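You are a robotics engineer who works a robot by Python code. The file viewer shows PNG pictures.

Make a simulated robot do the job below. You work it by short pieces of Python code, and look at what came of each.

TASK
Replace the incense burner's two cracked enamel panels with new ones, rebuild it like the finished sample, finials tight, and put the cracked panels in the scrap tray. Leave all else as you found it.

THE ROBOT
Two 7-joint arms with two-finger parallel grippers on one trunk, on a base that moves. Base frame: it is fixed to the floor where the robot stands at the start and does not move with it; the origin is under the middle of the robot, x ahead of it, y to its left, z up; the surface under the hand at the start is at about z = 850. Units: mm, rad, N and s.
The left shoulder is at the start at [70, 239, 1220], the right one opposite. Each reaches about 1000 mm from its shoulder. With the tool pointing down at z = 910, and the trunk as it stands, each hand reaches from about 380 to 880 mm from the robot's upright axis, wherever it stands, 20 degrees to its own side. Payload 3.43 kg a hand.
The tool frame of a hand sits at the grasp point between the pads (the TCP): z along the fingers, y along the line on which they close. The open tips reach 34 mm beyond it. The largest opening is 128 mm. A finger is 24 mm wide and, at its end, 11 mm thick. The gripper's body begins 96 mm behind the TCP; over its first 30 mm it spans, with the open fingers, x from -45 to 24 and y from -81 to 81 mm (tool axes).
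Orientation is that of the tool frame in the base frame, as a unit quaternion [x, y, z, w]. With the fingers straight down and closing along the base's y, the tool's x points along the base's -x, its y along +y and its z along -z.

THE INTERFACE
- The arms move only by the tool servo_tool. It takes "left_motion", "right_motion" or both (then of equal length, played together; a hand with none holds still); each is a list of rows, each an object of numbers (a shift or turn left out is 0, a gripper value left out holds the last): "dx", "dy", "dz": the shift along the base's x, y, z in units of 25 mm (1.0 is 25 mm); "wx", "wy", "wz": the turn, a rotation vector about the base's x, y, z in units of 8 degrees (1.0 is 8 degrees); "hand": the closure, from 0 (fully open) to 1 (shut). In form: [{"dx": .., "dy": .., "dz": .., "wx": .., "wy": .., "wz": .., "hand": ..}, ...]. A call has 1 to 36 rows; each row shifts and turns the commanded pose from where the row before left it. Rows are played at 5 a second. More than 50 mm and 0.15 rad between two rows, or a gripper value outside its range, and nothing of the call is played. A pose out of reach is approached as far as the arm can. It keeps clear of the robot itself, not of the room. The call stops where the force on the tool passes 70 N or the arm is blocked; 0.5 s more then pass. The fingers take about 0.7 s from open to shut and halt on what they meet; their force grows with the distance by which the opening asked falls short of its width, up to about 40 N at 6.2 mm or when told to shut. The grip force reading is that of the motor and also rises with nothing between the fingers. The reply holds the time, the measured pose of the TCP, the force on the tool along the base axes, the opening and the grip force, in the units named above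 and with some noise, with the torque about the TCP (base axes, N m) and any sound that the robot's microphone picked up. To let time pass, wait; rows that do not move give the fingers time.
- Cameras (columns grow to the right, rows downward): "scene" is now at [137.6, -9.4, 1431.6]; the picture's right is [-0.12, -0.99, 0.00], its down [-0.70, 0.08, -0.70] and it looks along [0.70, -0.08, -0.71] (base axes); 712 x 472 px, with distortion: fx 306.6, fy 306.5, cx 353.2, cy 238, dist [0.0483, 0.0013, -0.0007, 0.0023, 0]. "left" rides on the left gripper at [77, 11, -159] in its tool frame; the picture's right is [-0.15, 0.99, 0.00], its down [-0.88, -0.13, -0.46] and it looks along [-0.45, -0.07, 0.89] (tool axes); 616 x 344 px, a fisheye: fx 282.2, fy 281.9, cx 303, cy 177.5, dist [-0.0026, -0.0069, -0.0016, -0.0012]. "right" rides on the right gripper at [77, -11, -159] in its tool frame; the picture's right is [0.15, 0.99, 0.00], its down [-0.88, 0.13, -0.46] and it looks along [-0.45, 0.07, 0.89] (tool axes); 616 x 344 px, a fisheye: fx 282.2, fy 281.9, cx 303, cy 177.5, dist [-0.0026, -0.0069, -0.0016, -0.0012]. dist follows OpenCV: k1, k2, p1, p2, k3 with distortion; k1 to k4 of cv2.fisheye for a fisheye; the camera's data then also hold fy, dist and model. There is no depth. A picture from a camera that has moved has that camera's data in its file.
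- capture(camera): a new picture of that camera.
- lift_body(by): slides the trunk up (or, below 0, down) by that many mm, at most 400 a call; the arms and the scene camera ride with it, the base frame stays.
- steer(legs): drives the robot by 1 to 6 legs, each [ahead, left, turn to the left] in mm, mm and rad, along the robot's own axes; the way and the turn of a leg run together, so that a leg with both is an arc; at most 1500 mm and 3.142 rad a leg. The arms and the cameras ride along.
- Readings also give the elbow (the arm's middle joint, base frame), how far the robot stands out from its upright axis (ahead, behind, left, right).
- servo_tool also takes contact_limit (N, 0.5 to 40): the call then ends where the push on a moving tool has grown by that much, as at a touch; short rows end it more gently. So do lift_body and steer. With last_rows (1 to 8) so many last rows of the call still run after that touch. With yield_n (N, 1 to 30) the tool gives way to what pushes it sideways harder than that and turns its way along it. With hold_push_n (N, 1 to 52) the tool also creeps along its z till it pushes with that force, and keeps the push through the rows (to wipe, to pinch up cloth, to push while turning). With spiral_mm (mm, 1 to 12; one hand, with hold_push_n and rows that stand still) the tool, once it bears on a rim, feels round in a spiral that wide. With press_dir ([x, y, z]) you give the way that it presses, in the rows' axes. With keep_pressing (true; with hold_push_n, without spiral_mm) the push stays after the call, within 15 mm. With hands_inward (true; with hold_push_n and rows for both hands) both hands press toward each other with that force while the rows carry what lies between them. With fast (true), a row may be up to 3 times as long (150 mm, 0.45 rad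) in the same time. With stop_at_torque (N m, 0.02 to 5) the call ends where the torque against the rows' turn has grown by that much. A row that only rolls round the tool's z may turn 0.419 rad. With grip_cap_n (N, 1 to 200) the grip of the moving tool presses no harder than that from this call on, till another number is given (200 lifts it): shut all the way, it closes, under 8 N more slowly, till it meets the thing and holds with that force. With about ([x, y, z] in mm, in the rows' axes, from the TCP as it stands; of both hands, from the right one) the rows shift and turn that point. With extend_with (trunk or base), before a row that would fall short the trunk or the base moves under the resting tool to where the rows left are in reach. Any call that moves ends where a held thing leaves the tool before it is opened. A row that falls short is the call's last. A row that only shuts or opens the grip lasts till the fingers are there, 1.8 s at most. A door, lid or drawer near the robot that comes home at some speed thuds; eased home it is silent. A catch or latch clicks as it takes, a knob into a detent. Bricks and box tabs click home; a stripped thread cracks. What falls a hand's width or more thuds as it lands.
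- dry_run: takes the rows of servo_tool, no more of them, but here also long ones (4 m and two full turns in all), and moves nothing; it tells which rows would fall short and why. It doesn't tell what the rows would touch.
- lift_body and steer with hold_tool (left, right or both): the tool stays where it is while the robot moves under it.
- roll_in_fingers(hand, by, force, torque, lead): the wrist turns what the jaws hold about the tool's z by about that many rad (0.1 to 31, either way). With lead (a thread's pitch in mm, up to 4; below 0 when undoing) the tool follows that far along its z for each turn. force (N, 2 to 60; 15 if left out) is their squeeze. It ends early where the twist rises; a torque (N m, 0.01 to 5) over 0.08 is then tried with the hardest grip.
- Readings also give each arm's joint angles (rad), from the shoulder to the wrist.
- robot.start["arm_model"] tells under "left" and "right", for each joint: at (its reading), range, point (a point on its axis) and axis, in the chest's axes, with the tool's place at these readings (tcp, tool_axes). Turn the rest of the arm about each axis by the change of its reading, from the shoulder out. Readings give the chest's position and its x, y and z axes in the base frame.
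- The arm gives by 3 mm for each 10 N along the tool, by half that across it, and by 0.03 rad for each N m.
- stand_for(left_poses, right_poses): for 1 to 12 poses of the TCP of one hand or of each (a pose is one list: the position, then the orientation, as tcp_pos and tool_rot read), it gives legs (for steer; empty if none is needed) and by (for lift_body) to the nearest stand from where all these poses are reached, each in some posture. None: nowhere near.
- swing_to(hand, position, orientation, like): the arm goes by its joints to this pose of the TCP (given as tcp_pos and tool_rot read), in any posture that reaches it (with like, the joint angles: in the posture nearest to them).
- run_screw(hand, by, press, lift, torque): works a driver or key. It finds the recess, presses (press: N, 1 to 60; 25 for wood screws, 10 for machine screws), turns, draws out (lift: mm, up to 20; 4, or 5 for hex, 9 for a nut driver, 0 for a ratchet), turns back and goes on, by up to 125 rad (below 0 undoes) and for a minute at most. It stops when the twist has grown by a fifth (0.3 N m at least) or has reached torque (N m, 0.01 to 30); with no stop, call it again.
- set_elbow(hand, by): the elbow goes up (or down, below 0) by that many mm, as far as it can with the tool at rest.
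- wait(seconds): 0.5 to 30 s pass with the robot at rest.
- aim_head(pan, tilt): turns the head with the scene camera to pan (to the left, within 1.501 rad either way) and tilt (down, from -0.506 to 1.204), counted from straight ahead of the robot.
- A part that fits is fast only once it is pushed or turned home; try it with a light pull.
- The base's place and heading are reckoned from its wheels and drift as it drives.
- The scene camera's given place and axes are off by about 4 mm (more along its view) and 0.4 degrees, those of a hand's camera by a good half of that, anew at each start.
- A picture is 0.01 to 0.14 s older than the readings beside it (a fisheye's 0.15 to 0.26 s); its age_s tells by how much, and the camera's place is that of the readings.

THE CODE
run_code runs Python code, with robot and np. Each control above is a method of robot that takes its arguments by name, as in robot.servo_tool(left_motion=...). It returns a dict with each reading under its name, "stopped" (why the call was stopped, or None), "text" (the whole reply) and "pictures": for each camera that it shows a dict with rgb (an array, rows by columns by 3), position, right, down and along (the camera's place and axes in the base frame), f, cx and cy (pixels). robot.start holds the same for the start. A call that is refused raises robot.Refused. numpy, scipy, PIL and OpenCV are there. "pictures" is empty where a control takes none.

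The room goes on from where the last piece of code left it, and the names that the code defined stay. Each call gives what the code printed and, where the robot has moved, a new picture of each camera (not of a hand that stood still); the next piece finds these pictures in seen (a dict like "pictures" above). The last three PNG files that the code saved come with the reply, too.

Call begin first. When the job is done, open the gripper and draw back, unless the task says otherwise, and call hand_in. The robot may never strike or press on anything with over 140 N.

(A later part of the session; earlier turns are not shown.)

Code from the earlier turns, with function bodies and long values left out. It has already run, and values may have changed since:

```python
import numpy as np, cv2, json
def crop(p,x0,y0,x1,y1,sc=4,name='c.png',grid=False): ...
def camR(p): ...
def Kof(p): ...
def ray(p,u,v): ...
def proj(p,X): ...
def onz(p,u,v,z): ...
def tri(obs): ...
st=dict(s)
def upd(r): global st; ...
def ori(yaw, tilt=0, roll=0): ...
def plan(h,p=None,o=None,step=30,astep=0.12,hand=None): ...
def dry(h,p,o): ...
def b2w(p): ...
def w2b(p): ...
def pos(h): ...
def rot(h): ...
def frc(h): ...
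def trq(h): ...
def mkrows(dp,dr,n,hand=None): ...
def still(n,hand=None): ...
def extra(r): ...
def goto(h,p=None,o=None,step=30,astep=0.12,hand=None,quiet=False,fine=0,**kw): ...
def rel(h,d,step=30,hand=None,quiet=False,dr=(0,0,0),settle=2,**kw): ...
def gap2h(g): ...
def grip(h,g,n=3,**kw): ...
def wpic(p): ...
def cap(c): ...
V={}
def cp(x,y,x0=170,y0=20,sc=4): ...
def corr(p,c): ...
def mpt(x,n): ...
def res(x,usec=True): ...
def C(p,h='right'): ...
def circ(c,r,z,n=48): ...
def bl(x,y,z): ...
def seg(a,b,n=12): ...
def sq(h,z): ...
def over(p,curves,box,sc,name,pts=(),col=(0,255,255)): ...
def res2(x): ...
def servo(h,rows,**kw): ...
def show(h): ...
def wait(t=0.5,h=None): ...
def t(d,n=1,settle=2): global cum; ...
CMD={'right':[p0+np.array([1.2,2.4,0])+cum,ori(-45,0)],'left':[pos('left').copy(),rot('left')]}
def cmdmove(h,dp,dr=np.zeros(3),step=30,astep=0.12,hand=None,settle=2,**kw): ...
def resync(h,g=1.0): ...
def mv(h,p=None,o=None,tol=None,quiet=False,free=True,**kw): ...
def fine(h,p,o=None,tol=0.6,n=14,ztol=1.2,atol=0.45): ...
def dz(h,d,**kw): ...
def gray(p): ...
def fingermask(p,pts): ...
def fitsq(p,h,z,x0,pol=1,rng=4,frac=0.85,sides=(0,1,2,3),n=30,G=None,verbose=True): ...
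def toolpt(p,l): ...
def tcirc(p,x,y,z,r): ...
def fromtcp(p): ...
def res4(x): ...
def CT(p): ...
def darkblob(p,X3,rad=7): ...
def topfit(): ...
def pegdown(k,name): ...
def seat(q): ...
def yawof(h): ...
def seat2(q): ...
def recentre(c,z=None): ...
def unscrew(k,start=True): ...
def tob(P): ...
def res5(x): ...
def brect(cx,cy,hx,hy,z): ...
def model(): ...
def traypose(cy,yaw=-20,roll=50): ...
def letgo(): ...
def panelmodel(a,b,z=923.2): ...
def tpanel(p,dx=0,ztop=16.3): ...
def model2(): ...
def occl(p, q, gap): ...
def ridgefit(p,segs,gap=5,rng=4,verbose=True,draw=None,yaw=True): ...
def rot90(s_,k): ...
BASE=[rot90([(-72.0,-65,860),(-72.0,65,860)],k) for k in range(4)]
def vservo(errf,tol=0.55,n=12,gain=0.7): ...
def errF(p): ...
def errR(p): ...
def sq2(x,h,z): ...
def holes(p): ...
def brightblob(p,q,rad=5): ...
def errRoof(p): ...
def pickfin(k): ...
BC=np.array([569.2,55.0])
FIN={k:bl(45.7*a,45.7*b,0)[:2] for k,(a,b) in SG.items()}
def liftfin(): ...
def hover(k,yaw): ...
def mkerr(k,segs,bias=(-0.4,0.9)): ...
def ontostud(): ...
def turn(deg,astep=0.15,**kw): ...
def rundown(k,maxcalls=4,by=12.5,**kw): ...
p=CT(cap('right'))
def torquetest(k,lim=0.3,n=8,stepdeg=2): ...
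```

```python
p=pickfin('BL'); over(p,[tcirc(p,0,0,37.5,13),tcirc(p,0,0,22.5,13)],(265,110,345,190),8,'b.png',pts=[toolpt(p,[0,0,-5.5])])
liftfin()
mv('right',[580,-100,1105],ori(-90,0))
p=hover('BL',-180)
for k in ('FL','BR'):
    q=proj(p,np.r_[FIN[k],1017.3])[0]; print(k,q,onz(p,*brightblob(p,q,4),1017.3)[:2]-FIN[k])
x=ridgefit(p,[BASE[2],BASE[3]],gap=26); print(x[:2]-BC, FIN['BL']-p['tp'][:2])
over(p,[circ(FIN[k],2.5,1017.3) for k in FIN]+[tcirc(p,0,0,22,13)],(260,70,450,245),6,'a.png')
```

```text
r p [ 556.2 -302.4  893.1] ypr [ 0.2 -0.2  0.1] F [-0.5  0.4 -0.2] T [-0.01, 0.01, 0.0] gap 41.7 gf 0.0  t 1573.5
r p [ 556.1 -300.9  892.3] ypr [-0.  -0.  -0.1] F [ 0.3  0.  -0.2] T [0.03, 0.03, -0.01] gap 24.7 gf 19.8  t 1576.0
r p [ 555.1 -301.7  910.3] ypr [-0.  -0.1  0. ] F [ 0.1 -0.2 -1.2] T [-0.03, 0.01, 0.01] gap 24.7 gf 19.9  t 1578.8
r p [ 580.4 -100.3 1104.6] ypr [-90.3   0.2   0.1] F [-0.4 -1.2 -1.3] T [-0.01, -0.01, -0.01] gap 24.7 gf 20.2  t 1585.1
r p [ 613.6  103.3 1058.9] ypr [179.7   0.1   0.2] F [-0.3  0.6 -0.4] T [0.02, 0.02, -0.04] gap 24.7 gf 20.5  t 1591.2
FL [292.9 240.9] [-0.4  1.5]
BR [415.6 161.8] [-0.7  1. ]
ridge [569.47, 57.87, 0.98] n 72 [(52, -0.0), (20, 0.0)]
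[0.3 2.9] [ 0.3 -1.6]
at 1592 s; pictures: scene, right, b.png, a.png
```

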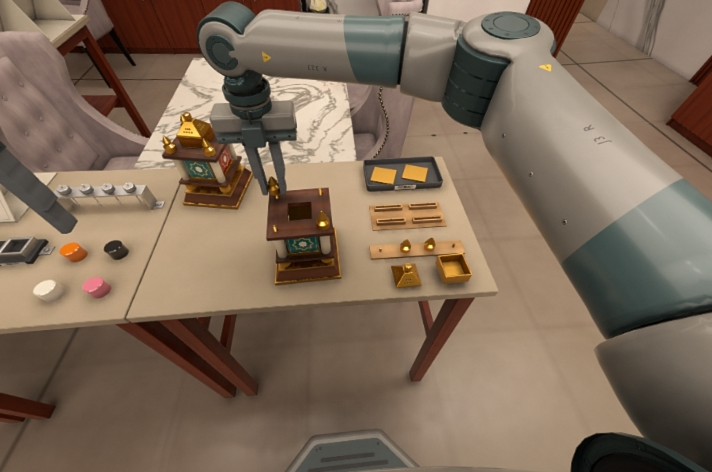

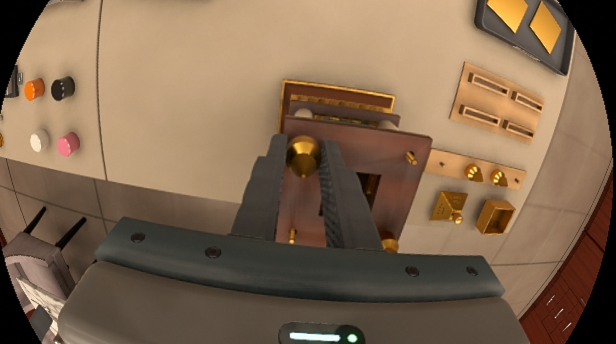

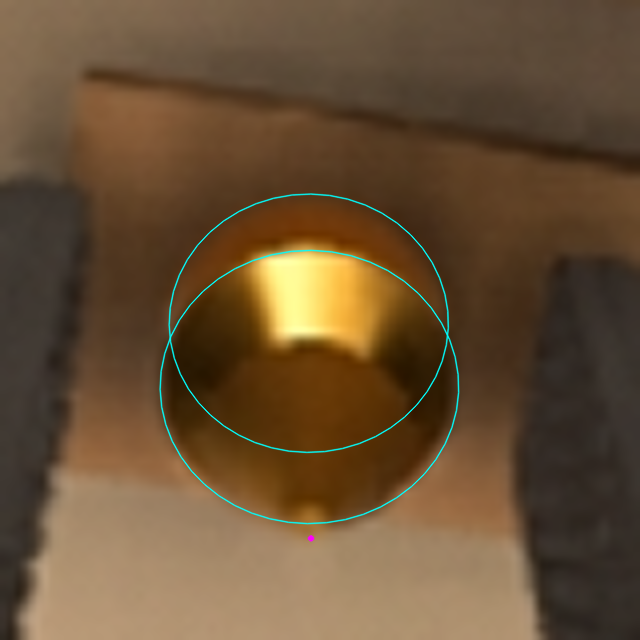

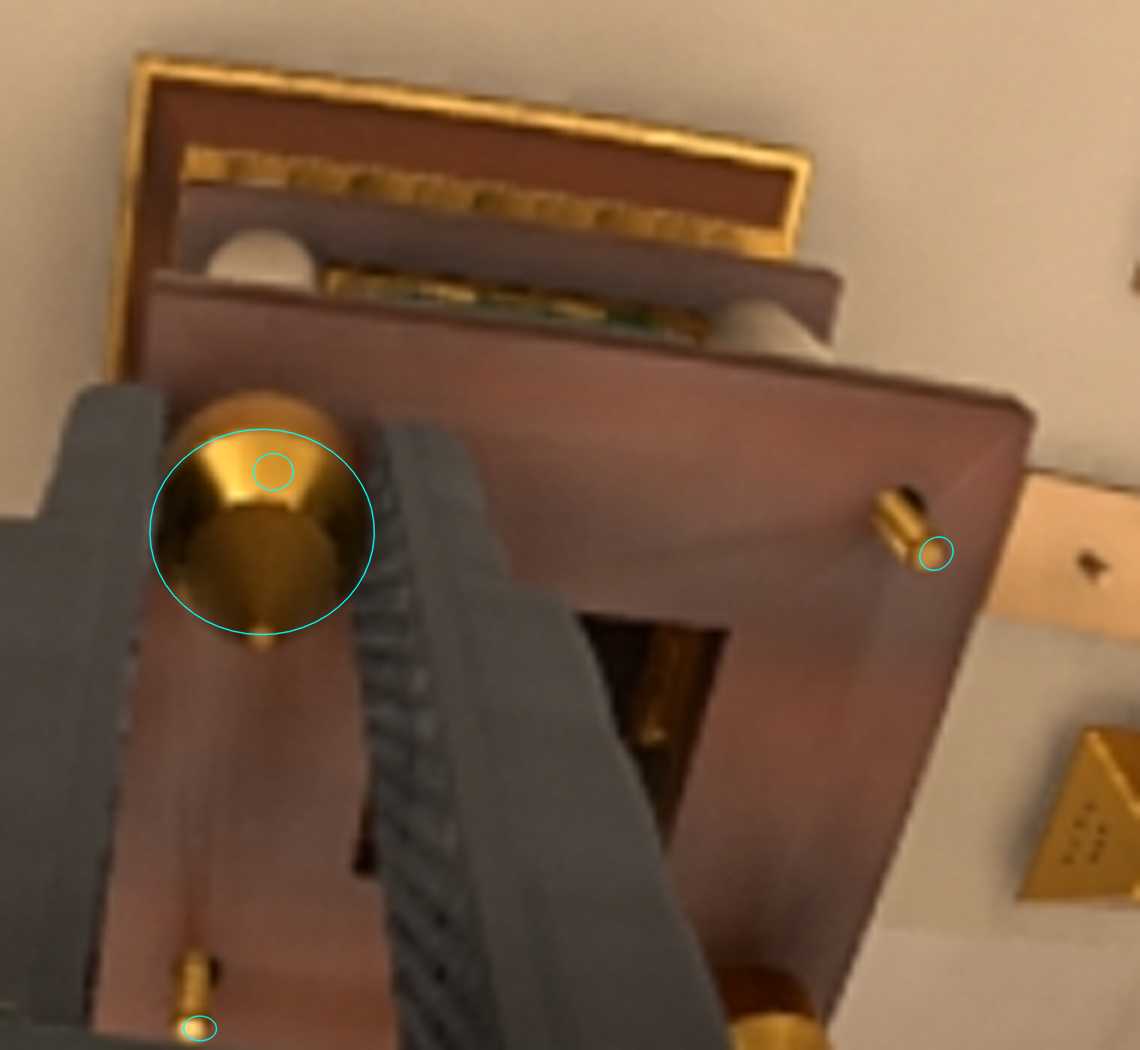

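```python
vservo(mkerr('BL',[BASE[2],BASE[3]],(-0.6,1.3)),tol=0.6)
ontostud()
def startthread(back):
    assert pos('right')[2]<1050
    for i in range(back):
        r=turn(45,hold_push_n=2,stop_at_torque=0.12); CMD['right'][0][2]=pos('right')[2]
    show('right')
    for i in range(4):
        r=turn(-45,hold_push_n=3,stop_at_torque=0.12); CMD['right'][0][2]=pos('right')[2]; show('right')
        if r['stopped']: break
startthread(3)
```

```text
err [ 0.  -0.1] tcp [ 613.6  103.2 1058.9]
  >> stopped in row 12 (right hand): the force on the tool changed by as much as was asked; the commanded pose now lies on the row's line, as far along as the tool got
r p [ 614.1  102.4 1050.3] ypr [179.7  -0.1   0.1] F [-1.5  1.2 -0.5] T [0.04, 0.04, -0.01] gap 24.7 gf 19.4 STOP t 1595.1
r p [ 614.   102.2 1050.6] ypr [179.7  -0.2   0.2] F [-2.6  1.8 -1.4] T [0.08, 0.1, 0.0] gap 24.7 gf 19.5  t 1595.6
   meanF [-1.9  1.8 -2. ]
  >> the right tool went since the first touch: [0.0, 0.0, 0.0]
  >> stopped in row 10 (right hand): it sank and bears again, or is held from two sides; the commanded pose is now the measured one
r p [ 613.6  102.1 1046.7] ypr [179.2  -0.1   0.2] F [ 1.3  3.1 -2. ] T [0.02, -0.05, -0.01] gap 24.7 gf 19.4  t 1602.2
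   meanF [ 1.   2.6 -2.1]
  >> stopped in row 3 (right hand): the torque grew by the amount asked; the commanded pose is now the measured one
  >> stopped in row 4 (right hand): the torque grew by the amount asked; the commanded pose is now the measured one
  >> stopped in row 4 (right hand): the torque grew by the amount asked; the commanded pose is now the measured one
r p [ 613.6  100.7 1046. ] ypr [-145.8   -0.5   -0.1] F [-0.4 -0.1 -0.1] T [-0.04, -0.01, 0.01] gap 24.9 gf 20.7 STOP t 1605.8
r p [ 613.6  100.8 1045.9] ypr [168.5  -0.3   0.2] F [-0.6 -1.   2.8] T [0.01, 0.01, 0.03] gap 24.9 gf 20.6  t 1607.7
r p [ 613.8  100.8 1045.8] ypr [123.6  -0.4   0.1] F [0.4 1.9 1.3] T [0.04, -0.06, 0.04] gap 24.9 gf 20.4  t 1609.6
r p [ 614.6  102.8 1045.5] ypr [78.6 -0.5  0.1] F [0.1 1.2 6.7] T [0.16, 0.02, 0.04] gap 25.0 gf 19.8  t 1611.9
  >> right hand out of reach, approached as far as the arm can: row 4 (row 4: joint 3, 7 at its end (1 is at the shoulder); short by 0.0 mm and 0.087 rad)
r p [ 614.1  104.2 1045.9] ypr [54.3 -0.5  0.4] F [-1.3  2.1  2.1] T [0.13, -0.06, 0.04] gap 25.0 gf 20.0  t 1613.2
at 1613 s; pictures: scene, right
```

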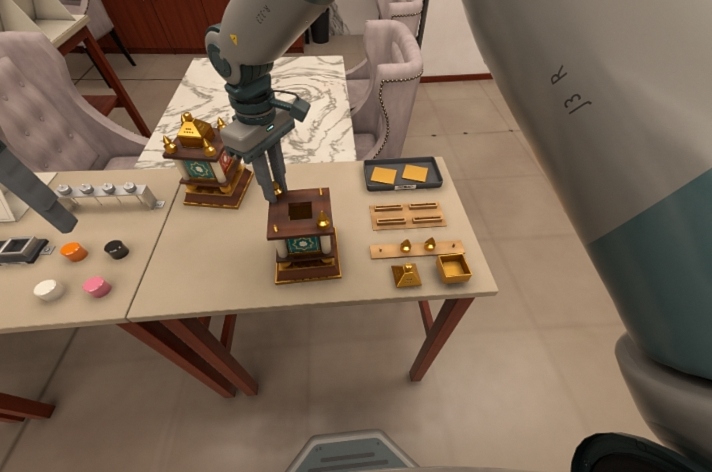

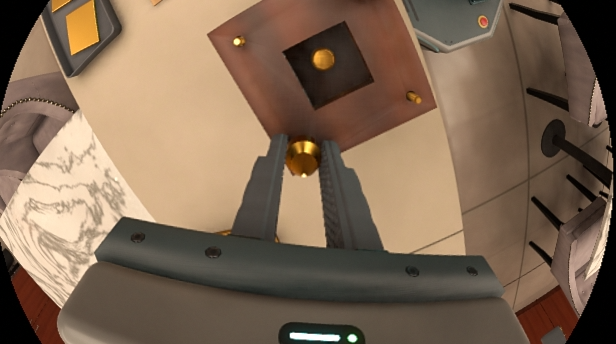

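```python
print(st['right_joint angles'],b2w(st['right_elbow']))
resync('right'); grip('right',42)
dz('right',55,step=8,contact_limit=5)
turn(100); turn(100); show('right'); resync('right')
print(st['right_joint angles'],b2w(st['right_elbow']))
```

```text
[2.189, -0.281, -2.536, 1.337, -0.424, 0.901, 3.035] [ 412.8 -106.2 1466.3]
r p [ 614.4  104.3 1045.9] ypr [54.2 -0.4  0.4] F [-0.2  0.8 -0.9] T [0.0, -0.03, -0.03] gap 41.6 gf 0.2  t 1614.7
r p [ 615.   102.  1098.3] ypr [54.2  0.1  0.2] F [-0.2 -0.5  0. ] T [0.04, 0.01, 0.02] gap 41.6 gf 0.0  t 1617.4
r p [ 614.1  102.2 1098.2] ypr [-106.2   -0.6   -0.1] F [-0.8 -0.6 -0.7] T [-0.03, -0.0, -0.01] gap 41.6 gf 0.1  t 1623.4
[1.901, -0.023, -1.848, 1.304, -1.175, 1.405, -0.051] [ 470.5 -205.1 1381. ]
at 1623 s; pictures: scene, right
```

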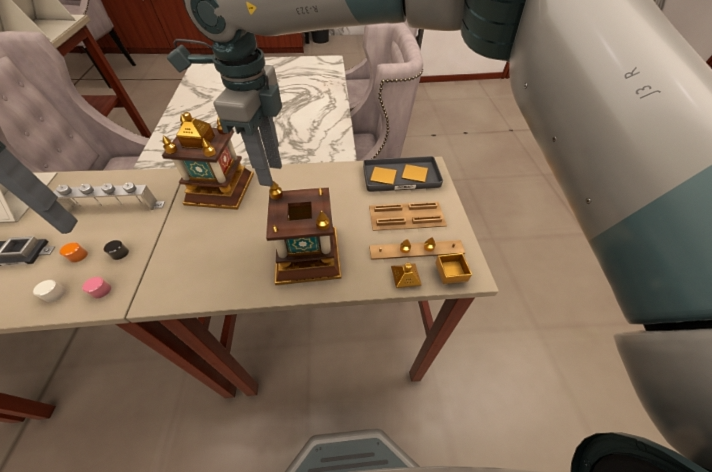

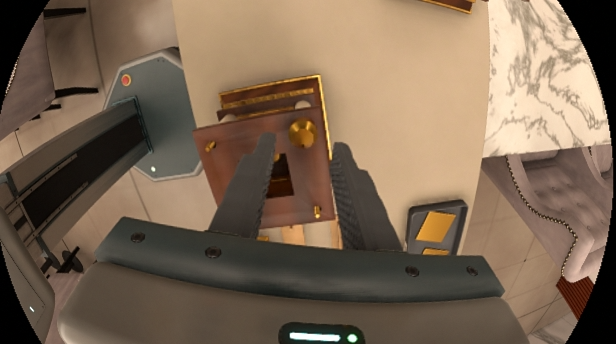

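```python
c=FIN['BL']
mv('right',[c[0],c[1],1046],ori(-106,0),step=6,tol=0.8,contact_limit=4); assert not st['stopped']
r=rundown('BL',maxcalls=3)
wait(0.5); p=CT(cap('right'))
over(p,[circ(p['tp'],13,1020),circ(p['tp'],13,1005)],(260,110,350,200),8,'a.png',pts=[np.r_[p['tp'][:2],z] for z in (1047,1052)])
print(st['right_joint angles'])
```

```text
r p [ 614.6  101.3 1046.7] ypr [-105.8    0.1    0.1] F [-0.1  0.6 -0.2] T [0.02, -0.02, -0.01] gap 41.6 gf 0.1  t 1627.5
  >> fingers rolled: 12.497
  >> strokes: 5
r p [ 614.1  101.8 1044.2] ypr [77.8 -0.6 -0.1] F [0.1 0.2 0.6] T [-0.03, -0.0, 0.01] gap 39.2 gf 0.1  t 1665.8
  >> fingers rolled: 12.497
  >> strokes: 8
r p [ 614.7  102.  1041.6] ypr [-98.4  -0.3  -0.1] F [-0.5 -0.8 -0.7] T [-0.01, -0.01, -0.01] gap 39.7 gf 0.0  t 1729.9
  >> fingers rolled: 0.454
  >> strokes: 3
r p [ 613.7  100.6 1039. ] ypr [-124.1   -0.1   -0.1] F [0.5 0.2 0.1] T [0.04, -0.03, 0.02] gap 39.7 gf 0.1 STOP t 1747.9
it turns too hard, or the strokes slip, at about 0.39 N m
total 25.448
[1.656, 0.014, -1.625, 1.337, -1.477, 1.538, 0.337]
at 1748 s; pictures: scene, right, a.png
```

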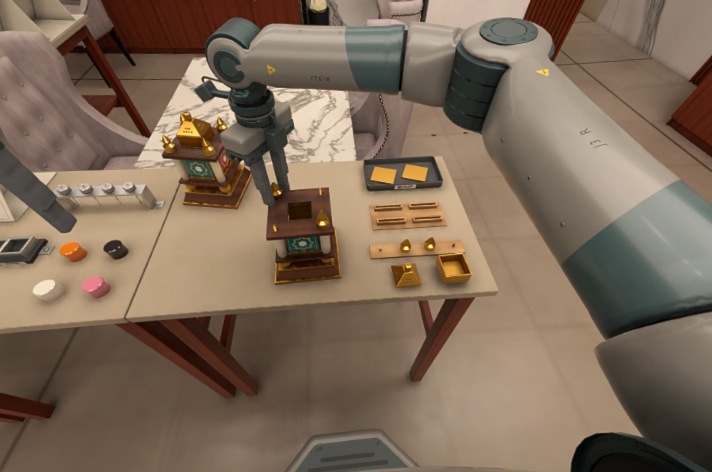

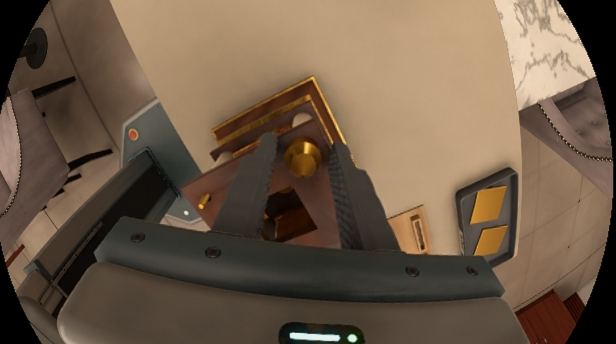

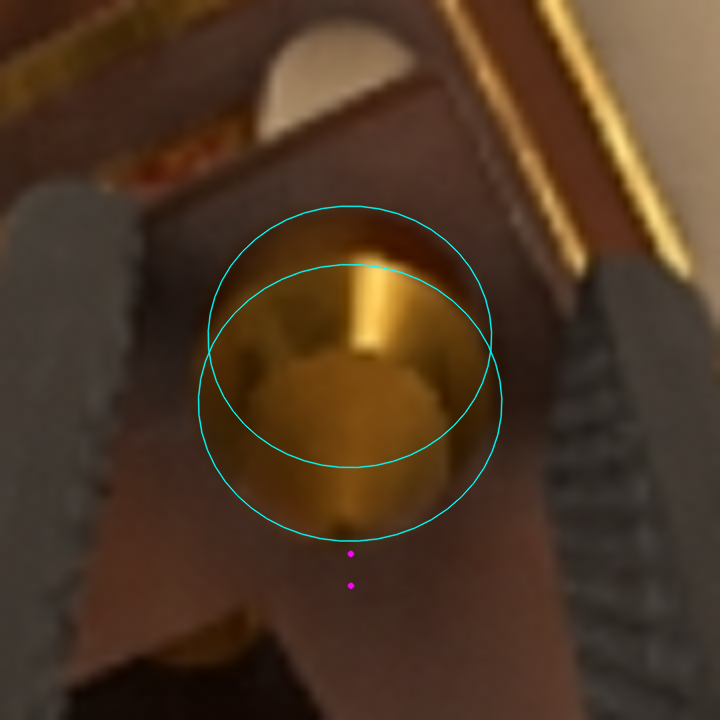

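```python
def torquetest(k,lim=0.28,n=8,stepdeg=2):
    recentre(FIN[k],1043)
    grip('right',0,n=5,grip_cap_n=35); y0=yawof('right'); out=[]
    for i in range(n):
        turn(-stepdeg,astep=0.02,settle=3); T=trq('right')[2]; out.append((float(round((y0-yawof('right')+180)%360-180,1)),float(round(T,2))))
        if T>lim: break
    print(k,out); grip('right',42); resync('right')
torquetest('BL')
dz('right',60,step=10)
mv('right',None,ori(-60,0))
V['t7']=topfit(); crop(V['t7'],220,10,400,180,5,'a.png')
p=pickfin('FL'); over(p,[tcirc(p,0,0,37.5,13),tcirc(p,0,0,22.5,13)],(265,110,345,190),8,'b.png',pts=[toolpt(p,[0,0,-5.5])])
```

```text
r p [ 614.   102.  1044.8] ypr [-124.1   -0.     0.1] F [ 2.6 -0.1 -0.2] T [0.07, -0.04, 0.06] gap 24.8 gf 31.4  t 1750.9
BL [(1.4, 0.29)]
r p [ 614.9  103.8 1044.9] ypr [-126.2   -0.1    0.1] F [ 0.1 -0.7 -0.1] T [-0.01, -0.03, -0.01] gap 41.9 gf 0.1  t 1753.0
r p [ 614.1  102.2 1103.1] ypr [-126.2   -0.1    0.1] F [0.3 0.1 0.4] T [-0.02, -0.01, 0.01] gap 41.9 gf 0.0  t 1754.8
r p [ 612.8  103.5 1103.4] ypr [-60.1   0.4  -0.3] F [-0.7  0.1 -1. ] T [-0.01, -0.04, 0.0] gap 41.9 gf 0.1  t 1757.3
fit [569.55, 53.42, 1.0, 0.21] n 93 med 0.16
fit [571.13, 54.36, 0.83, 0.33] n 93 med 0.09
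r p [ 558.7 -181.7  893.1] ypr [ 0.2 -0.1  0. ] F [-0.4 -0.4 -0.6] T [-0.0, 0.03, -0.03] gap 41.4 gf 0.1  t 1769.3
at 1770 s; pictures: scene, right, a.png, b.png
```

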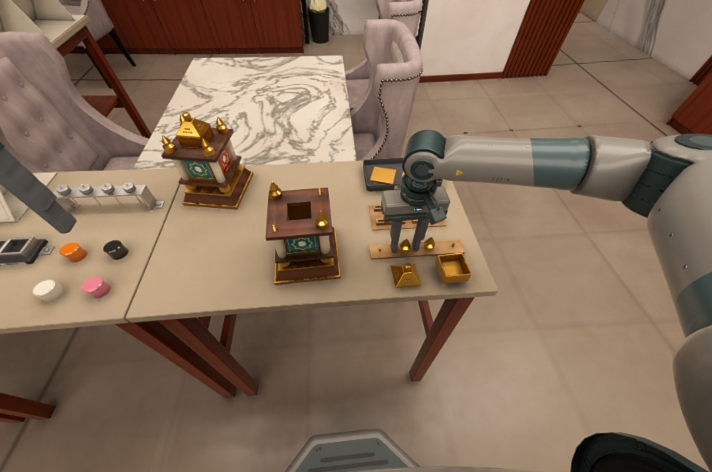

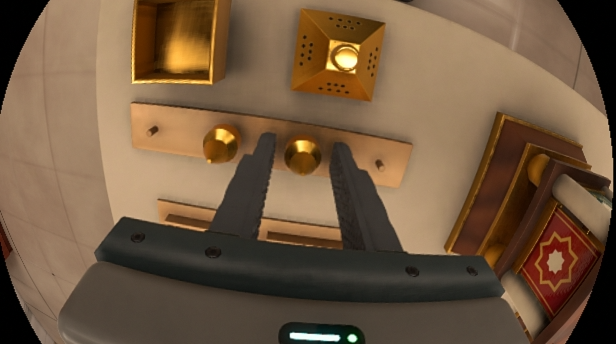

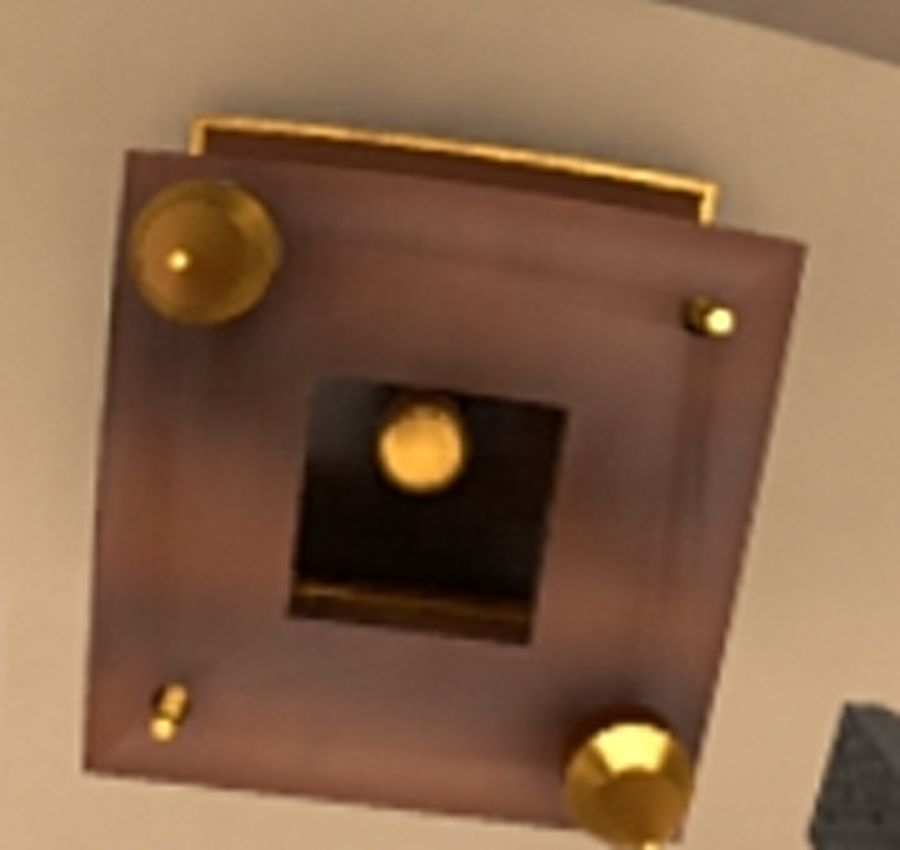

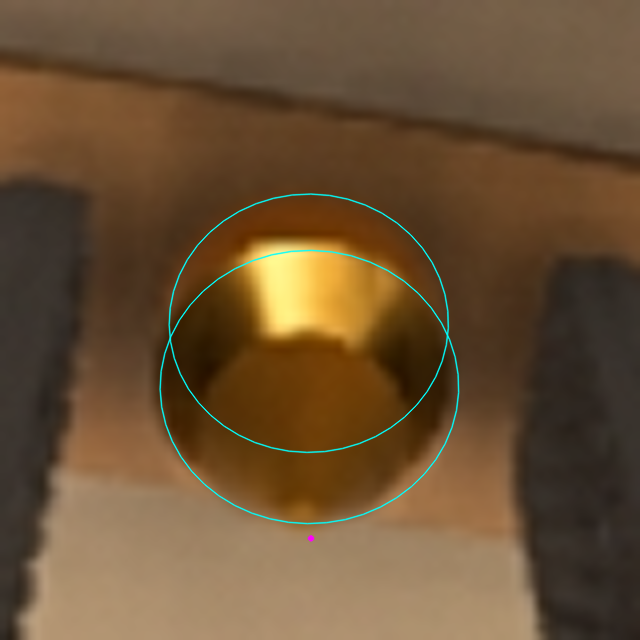

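```python
liftfin()
mv('right',[560,-60,1105],ori(-45,0))
p=hover('FL',-90)
x=ridgefit(p,[BASE[3],BASE[0]],gap=26)
over(p,[circ(FIN[k],2.5,1017.3) for k in FIN]+[tcirc(p,0,0,22,13)],(260,70,450,245),5,'a.png')
vservo(mkerr('FL',[BASE[3],BASE[0]],(-1.0,1.3)),tol=0.6)
ontostud()
def startthread(n=3):
    assert pos('right')[2]<1050
    for i in range(n):
        r=turn(-45,hold_push_n=3,stop_at_torque=0.15); CMD['right'][0][2]=pos('right')[2]; show('right')
        if r['stopped']: resync('right'); break
startthread(3)
```

```text
r p [ 558.3 -181.6  893.4] ypr [ 0.2  0.1 -0.3] F [ 0.2 -0.8 -0.4] T [0.01, -0.02, -0.04] gap 25.6 gf 18.7  t 1771.8
r p [ 559.  -181.3  908.9] ypr [ 0.2  0.1 -0.3] F [-0.4 -0.4 -0.8] T [-0.0, 0.04, -0.01] gap 25.6 gf 18.9  t 1774.6
r p [ 557.3  -62.2 1105. ] ypr [-45.   0.   0.] F [-0.1  0.6 -0.3] T [-0.01, -0.01, -0.01] gap 25.6 gf 19.8  t 1779.4
r p [ 521.3   99.8 1059.3] ypr [-89.8   0.    0. ] F [ 0.1 -0.1 -0.4] T [0.0, -0.03, -0.02] gap 25.6 gf 19.2  t 1783.8
ridge [567.08, 55.47, 0.88] n 56 [(52, 0.0), (4, 0.0)]
  err [ 0.3 -0.7] tcp [ 521.6  100.  1059.4]
  err [-0.9  0.3] tcp [ 523.2   98.5 1058.4]
  err [0.1 0.8] tcp [ 521.9   99.2 1058.9]
  err [-0.1  0.6] tcp [ 521.8   98.7 1058.2]
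  err [-0.3 -0.5] tcp [ 522.3  100.8 1057.9]
  >> stopped in row 18 (right hand): the force on the tool changed by as much as was asked; the commanded pose now lies on the row's line, as far along as the tool got
r p [ 522.6  100.3 1046.2] ypr [-89.8   0.    0. ] F [0.1 0.5 0.9] T [0.01, 0.02, -0.04] gap 25.6 gf 19.4 STOP t 1794.2
r p [ 522.6  100.3 1046.2] ypr [-89.8   0.    0. ] F [ 0.2 -0.1  1.1] T [-0.01, -0.01, 0.0] gap 25.6 gf 19.4  t 1794.7
   meanF [-0.2 -0.6  0.3]
r p [ 520.8   99.8 1045.8] ypr [-134.8   -0.1   -0. ] F [-2.8 -1.1  2.5] T [-0.01, -0.02, 0.02] gap 25.6 gf 19.5  t 1796.5
r p [ 521.1  100.4 1046.2] ypr [-179.8   -0.2    0.1] F [-0.9  3.   0.7] T [0.06, -0.01, 0.02] gap 25.6 gf 19.0  t 1798.5
r p [ 521.1  100.9 1046.1] ypr [135.2  -0.2  -0. ] F [-1.3  4.5  3.2] T [0.21, -0.01, 0.05] gap 25.6 gf 18.7  t 1800.3
at 1800 s; pictures: scene, right, a.png
```

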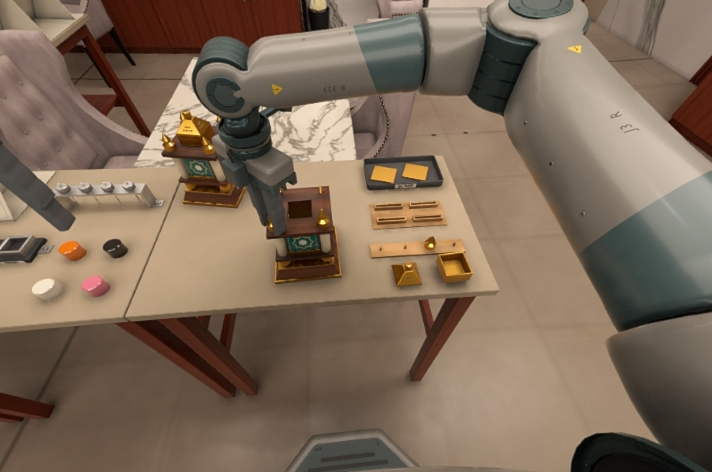

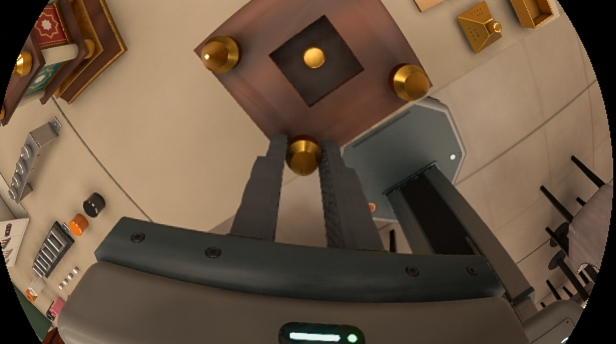

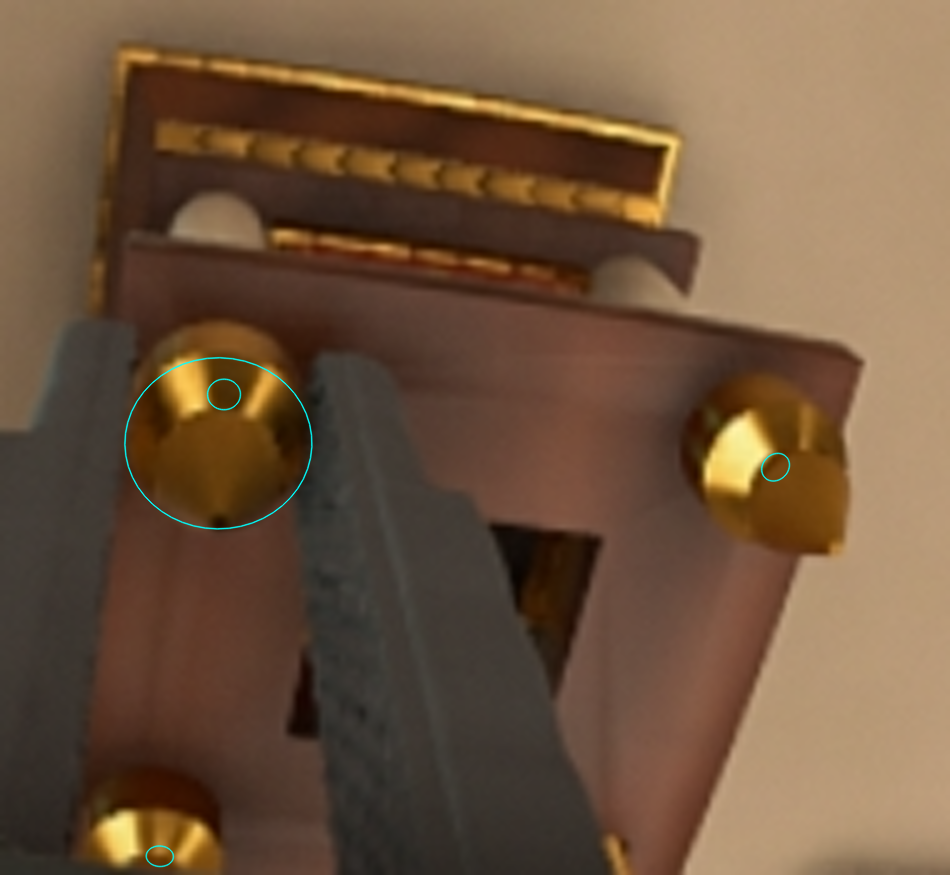

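```python
def rundown(k,maxcalls=4,by=12.5,**kw):
    tot=0
    for i in range(maxcalls):
        r=upd(robot.roll_in_fingers(hand='right',by=by,force=20,lead=0.8,**kw)); extra(r); show('right'); tot+=r.get('fingers rolled',0)
        if r['stopped']: print(r['stopped']); resync('right'); break
        recentre(FIN[k],max(pos('right')[2],1044))
    print('total',tot); return r
r=rundown('FL',maxcalls=3)
print(st['right_joint angles'])
if r['stopped']: torquetest('FL')
wait(0.5); p=CT(cap('right'))
over(p,[circ(p['tp'],13,1020),circ(p['tp'],13,1005)],(260,110,350,200),8,'a.png',pts=[np.r_[p['tp'][:2],z] for z in (1047,1052)])
```

```text
>> fingers rolled: 12.497
  >> strokes: 5
r p [ 522.3  100.2 1043.5] ypr [139.1  -0.8   0.3] F [ 0.   0.  -0.3] T [0.01, 0.04, 0.04] gap 40.1 gf 0.0  t 1845.8
  >> fingers rolled: 12.497
  >> strokes: 5
r p [ 521.4  101.4 1042.4] ypr [-156.2   -0.2    0.2] F [0.6 0.3 0. ] T [-0.0, 0.03, 0.0] gap 39.9 gf 0.1  t 1897.5
  >> fingers rolled: 0.419
  >> strokes: 3
r p [ 521.8  100.6 1044.2] ypr [179.8  -0.2   0.3] F [ 0.7  0.4 -0.2] T [-0.02, 0.04, 0.0] gap 39.5 gf 0.1 STOP t 1916.5
it turns too hard, or the strokes slip, at about 0.31 N m
total 25.413
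[1.829, 0.038, -1.794, 1.656, -1.325, 1.347, 1.555]
r p [ 523.6  100.2 1042.8] ypr [179.8   0.1  -0. ] F [ 0.  -0.6  0.5] T [0.06, 0.0, -0.02] gap 24.8 gf 31.8  t 1918.8
FL [(1.6, 0.24), (3.5, 0.24), (5.4, 0.22), (7.3, 0.28), (9.2, 0.31)]
r p [ 523.5   99.9 1043.1] ypr [169.8  -0.2  -0. ] F [0.6 0.6 0.1] T [-0.02, 0.01, -0.03] gap 41.6 gf 0.0  t 1925.3
at 1926 s; pictures: scene, right, a.png
```

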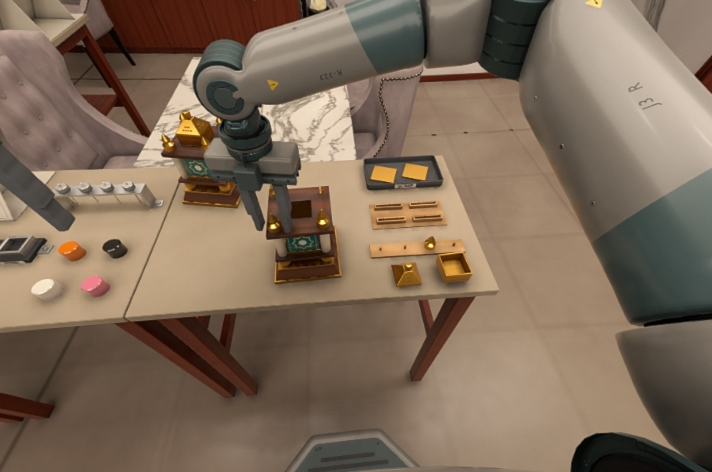

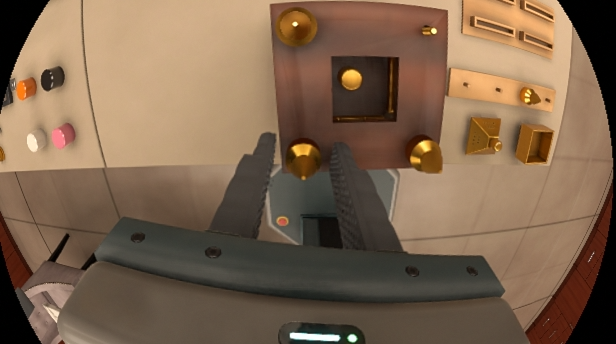

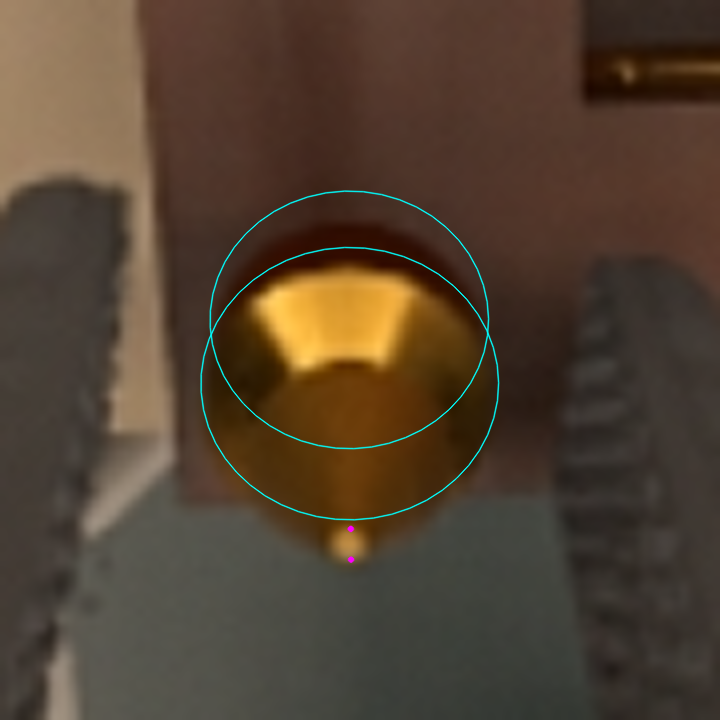

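```python
dz('right',62,step=10)
turn(100); mv('right',None,ori(-20,0))
p=pickfin('BR'); over(p,[tcirc(p,0,0,37.5,13),tcirc(p,0,0,22.5,13)],(265,110,345,190),8,'b.png',pts=[toolpt(p,[0,0,-5.5])])
liftfin()
mv('right',[580,-100,1105],ori(-90,0))
p=hover('BR',-180)
x=ridgefit(p,[BASE[2],BASE[1],BASE[3]],gap=26); print(x[:2]-BC, FIN['BR']-p['tp'][:2])
over(p,[circ(FIN[k],13,1020) for k in FIN]+[tcirc(p,0,0,22,13)]+[seg(bl(*a),bl(*b)) for a,b in BASE[1:]],(160,70,360,245),6,'a.png')
```

```text
r p [ 523.5  100.3 1105. ] ypr [169.8  -0.2  -0. ] F [1.1 0.  0.5] T [-0.0, 0.01, 0.01] gap 41.6 gf 0.0  t 1927.7
r p [ 523.9  101.3 1106.8] ypr [-20.1   0.3  -0. ] F [ 0.4  0.5 -0.1] T [-0.01, -0.04, 0.0] gap 41.6 gf 0.0  t 1933.6
r p [ 557.6 -241.   892.7] ypr [ 0.2  0.1 -0. ] F [-0.2  0.9 -0.4] T [0.02, -0.02, -0.01] gap 41.6 gf 0.0  t 1950.7
r p [ 557.6 -241.6  893. ] ypr [ 0.1  0.2 -0.2] F [-0.2 -3.  -0.4] T [-0.05, 0.02, -0.03] gap 25.1 gf 19.8  t 1953.2
r p [ 558.5 -239.9  908.5] ypr [ 0.2  0.2 -0.1] F [-0.1  0.8 -1.3] T [-0.01, 0.01, -0.02] gap 25.1 gf 19.6  t 1956.0
r p [ 580.5  -99.1 1104.6] ypr [-90.    0.1   0. ] F [-0.4 -0.2 -0.9] T [0.06, -0.03, 0.02] gap 25.1 gf 20.1  t 1962.1
r p [ 614.3   11.1 1060. ] ypr [-179.8    0.3   -0.1] F [-0.8  0.1 -1.4] T [-0.02, 0.01, 0.07] gap 25.1 gf 19.7  t 1967.7
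ridge [569.73, 53.68, 0.96] n 72 [(52, -0.0), (15, -0.0), (5, -1.1)]
[ 0.5 -1.3] [ 1.5 -0.8]
at 1968 s; pictures: scene, right, b.png, a.png
```

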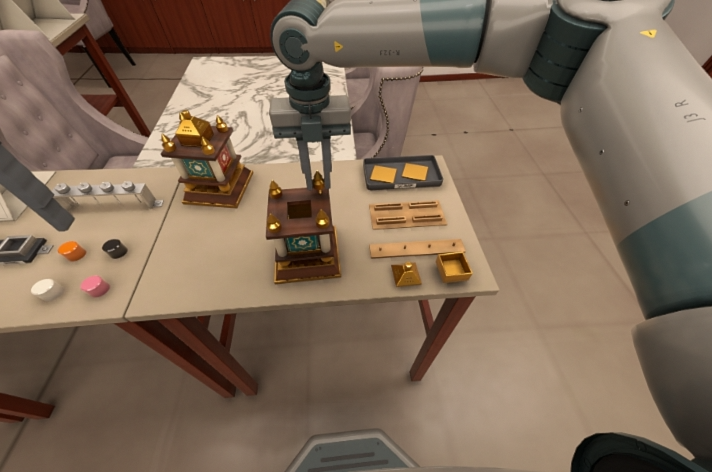

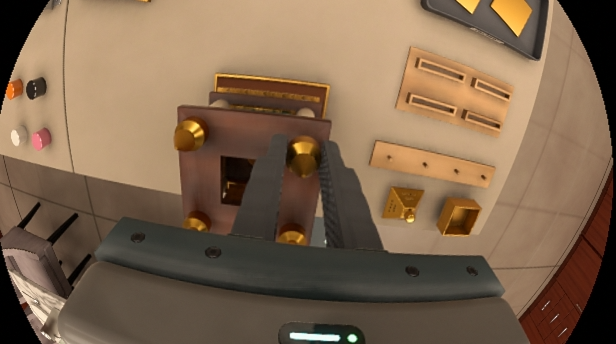

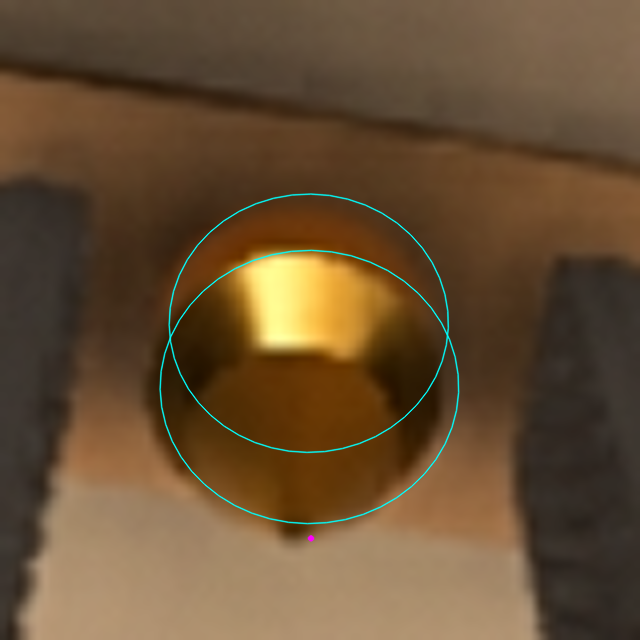

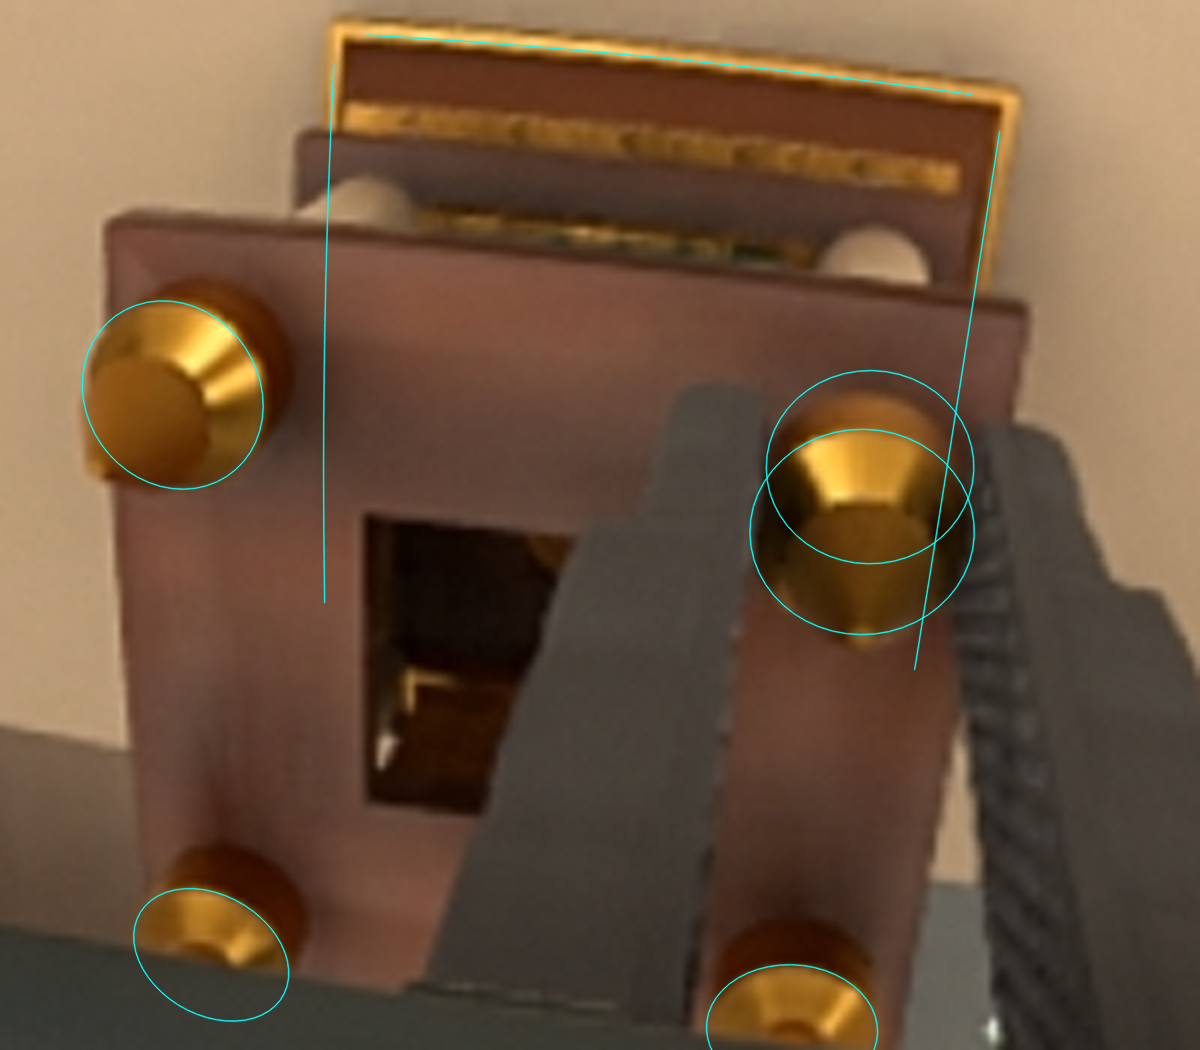

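```python
vservo(mkerr('BR',[BASE[2],BASE[1]],(-0.6,-0.8)),tol=0.6)
ontostud()
startthread(1)
r=rundown('BR',maxcalls=4)
print(st['right_joint angles'])
if r['stopped']: torquetest('BR')
```

```text
err [ 1.4 -1.4] tcp [ 614.3   11.  1060. ]
  err [ 0.4 -0.5] tcp [ 615.6   10.7 1058.4]
  >> stopped in row 9 (right hand): the force on the tool changed by as much as was asked; the commanded pose now lies on the row's line, as far along as the tool got
r p [ 614.8   10.7 1053.4] ypr [-179.8    0.3   -0.1] F [-0.6 -0.4 -0.5] T [-0.02, 0.04, -0.01] gap 25.1 gf 19.2 STOP t 1972.3
r p [ 614.8   10.8 1053.5] ypr [-179.8    0.2   -0.2] F [-1.3 -0.2  0.2] T [-0.01, 0.04, 0.0] gap 25.1 gf 19.9  t 1972.8
   meanF [-0.6 -0.3 -1.2]
  >> the right tool went since the first touch: [-0.1, 0.1, 0.0]
  >> stopped in row 10 (right hand): it sank and bears again, or is held from two sides; the commanded pose is now the measured one
r p [ 615.1    9.5 1045.7] ypr [180.    0.1  -0. ] F [ 0.8 -0.6  0.1] T [0.01, -0.04, 0.0] gap 25.1 gf 19.7  t 1979.5
   meanF [1.  0.  0.3]
r p [ 615.2    9.8 1045.6] ypr [135.1   0.3   0. ] F [ 0.8 -0.9  3.3] T [0.04, -0.06, -0.01] gap 25.1 gf 19.1  t 1981.4
  >> fingers rolled: 12.497
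  >> strokes: 5
r p [ 616.7   11.  1044. ] ypr [138.7   0.5   0.8] F [-0.1  0.5 -0.1] T [-0.0, 0.01, 0.01] gap 39.1 gf 0.0  t 2026.3
  >> fingers rolled: 12.497
  >> strokes: 5
r p [ 615.    10.2 1043.2] ypr [-156.8    0.5    0.7] F [-0.4 -0.  -0.6] T [-0.03, -0.01, -0.01] gap 39.1 gf 0.1  t 2077.5
  >> fingers rolled: 1.379
  >> strokes: 4
r p [ 615.5    9.3 1042.2] ypr [-178.1   -0.3    0.1] F [-0.5  1.1  0.3] T [-0.0, 0.03, -0.01] gap 39.6 gf 0.0 STOP t 2104.3
it turns too hard, or the strokes slip, at about 0.32 N m
total 26.373
[1.56, 0.215, -1.47, 1.518, -1.585, 1.67, 1.26]
r p [ 617.1   10.5 1044.4] ypr [-178.2    0.1   -0. ] F [-0.4 -3.5 -0.4] T [0.11, -0.04, 0.02] gap 24.7 gf 31.9  t 2106.6
BR [(1.5, 0.28), (3.2, 0.29)]
r p [ 617.    10.7 1044.5] ypr [178.   0.   0.] F [-0.2  0.1  1. ] T [0.0, 0.0, -0.01] gap 41.7 gf 0.0  t 2109.8
at 2110 s; pictures: scene, right
```

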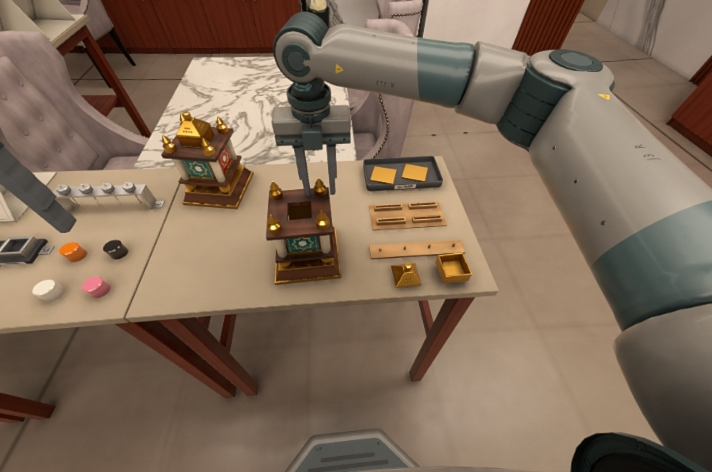

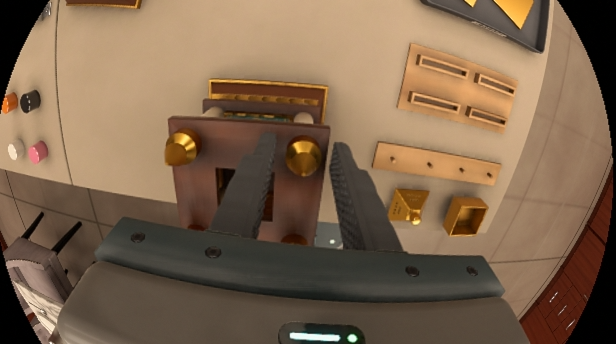

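```python
dz('right',60,step=10); turn(90)
for k in ('BL','FL','FR'):
    c=FIN[k]
    mv('right',[c[0],c[1],1102],ori(-80,0),quiet=True)
    mv('right',[c[0],c[1],1043],ori(-80,0),step=6,tol=0.9,contact_limit=4,quiet=True); assert not st['stopped']
    torquetest(k,lim=0.26,n=4)
    dz('right',60,step=10)
mv('right',[440,54,1110],ori(0,10),hand=0)
mv('right',[440,54,1100],ori(0,25),tol=1); wait(); V['z1']=cap('right')
for k,nm in (('r10','a.png'),('z1','b.png')):
    over(CT(V[k]),[sq(63.1,1004)],(230,90,380,245),7,nm,pts=[np.r_[c,1047] for c in FIN.values()])
```

```text
r p [ 616.9   12.4 1103.7] ypr [178.   0.   0.] F [0.1 0.4 0.2] T [0.01, 0.04, -0.02] gap 41.7 gf 0.0  t 2111.5
r p [ 615.   101.4 1044. ] ypr [-80.1   0.4  -0. ] F [ 2.5  2.3 -0.2] T [0.04, -0.01, 0.0] gap 25.0 gf 31.0  t 2121.8
BL [(1.6, 0.15), (3.7, 0.11), (5.7, 0.1), (7.8, -0.03)]
r p [ 614.3  102.5 1043.4] ypr [-88.    0.1   0. ] F [ 0.2 -0.6  0. ] T [0.01, 0.01, -0.01] gap 41.9 gf 0.1  t 2127.6
r p [ 614.6  101.4 1103.2] ypr [-88.    0.1   0. ] F [ 0.8 -0.4  0.7] T [0.01, -0.01, -0.01] gap 41.9 gf 0.1  t 2129.3
r p [ 521.4   99.3 1044.1] ypr [-80.    0.1  -0.5] F [-0.3 -1.  -0.4] T [0.05, -0.02, 0.0] gap 25.2 gf 30.8  t 2137.5
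FL [(1.5, 0.21), (3.8, 0.19), (5.7, 0.18), (7.7, 0.15)]
r p [ 522.1   98.6 1044.4] ypr [-88.2   0.   -0.4] F [-0.   0.3  0.4] T [-0.0, 0.01, -0.01] gap 42.5 gf 0.1  t 2142.9
r p [ 522.3   98.4 1102.4] ypr [-88.2   0.   -0.4] F [-0.1 -0.5 -0.5] T [0.03, -0.01, 0.0] gap 42.5 gf 0.1  t 2144.9
r p [ 522.8    8.7 1042.6] ypr [-79.7  -0.2   0. ] F [-0.6 -0.3  0.3] T [0.03, -0.01, 0.03] gap 24.6 gf 31.3  t 2152.0
FR [(1.4, 0.25), (3.3, 0.25), (5.5, 0.28)]
r p [ 524.9    8.3 1041.6] ypr [-85.7  -0.1  -0. ] F [0.5 0.1 0.6] T [0.0, -0.01, 0.01] gap 41.6 gf 0.0  t 2156.3
r p [ 525.9    8.5 1101.8] ypr [-85.7  -0.1  -0. ] F [0.5 0.4 0. ] T [-0.0, 0.01, -0.02] gap 41.6 gf 0.0  t 2158.1
r p [ 441.7   54.1 1109.7] ypr [-0.2 -9.9  0.1] F [ 0.   0.  -0.8] T [0.01, 0.0, -0.01] gap 128.0 gf 0.0  t 2161.2
r p [ 440.6   53.4 1100.4] ypr [ -0.1 -25.    0.1] F [-0.1  0.2 -0.3] T [0.02, 0.02, 0.03] gap 128.0 gf 0.1  t 2163.8
at 2164 s; pictures: scene, right, a.png, b.png
```

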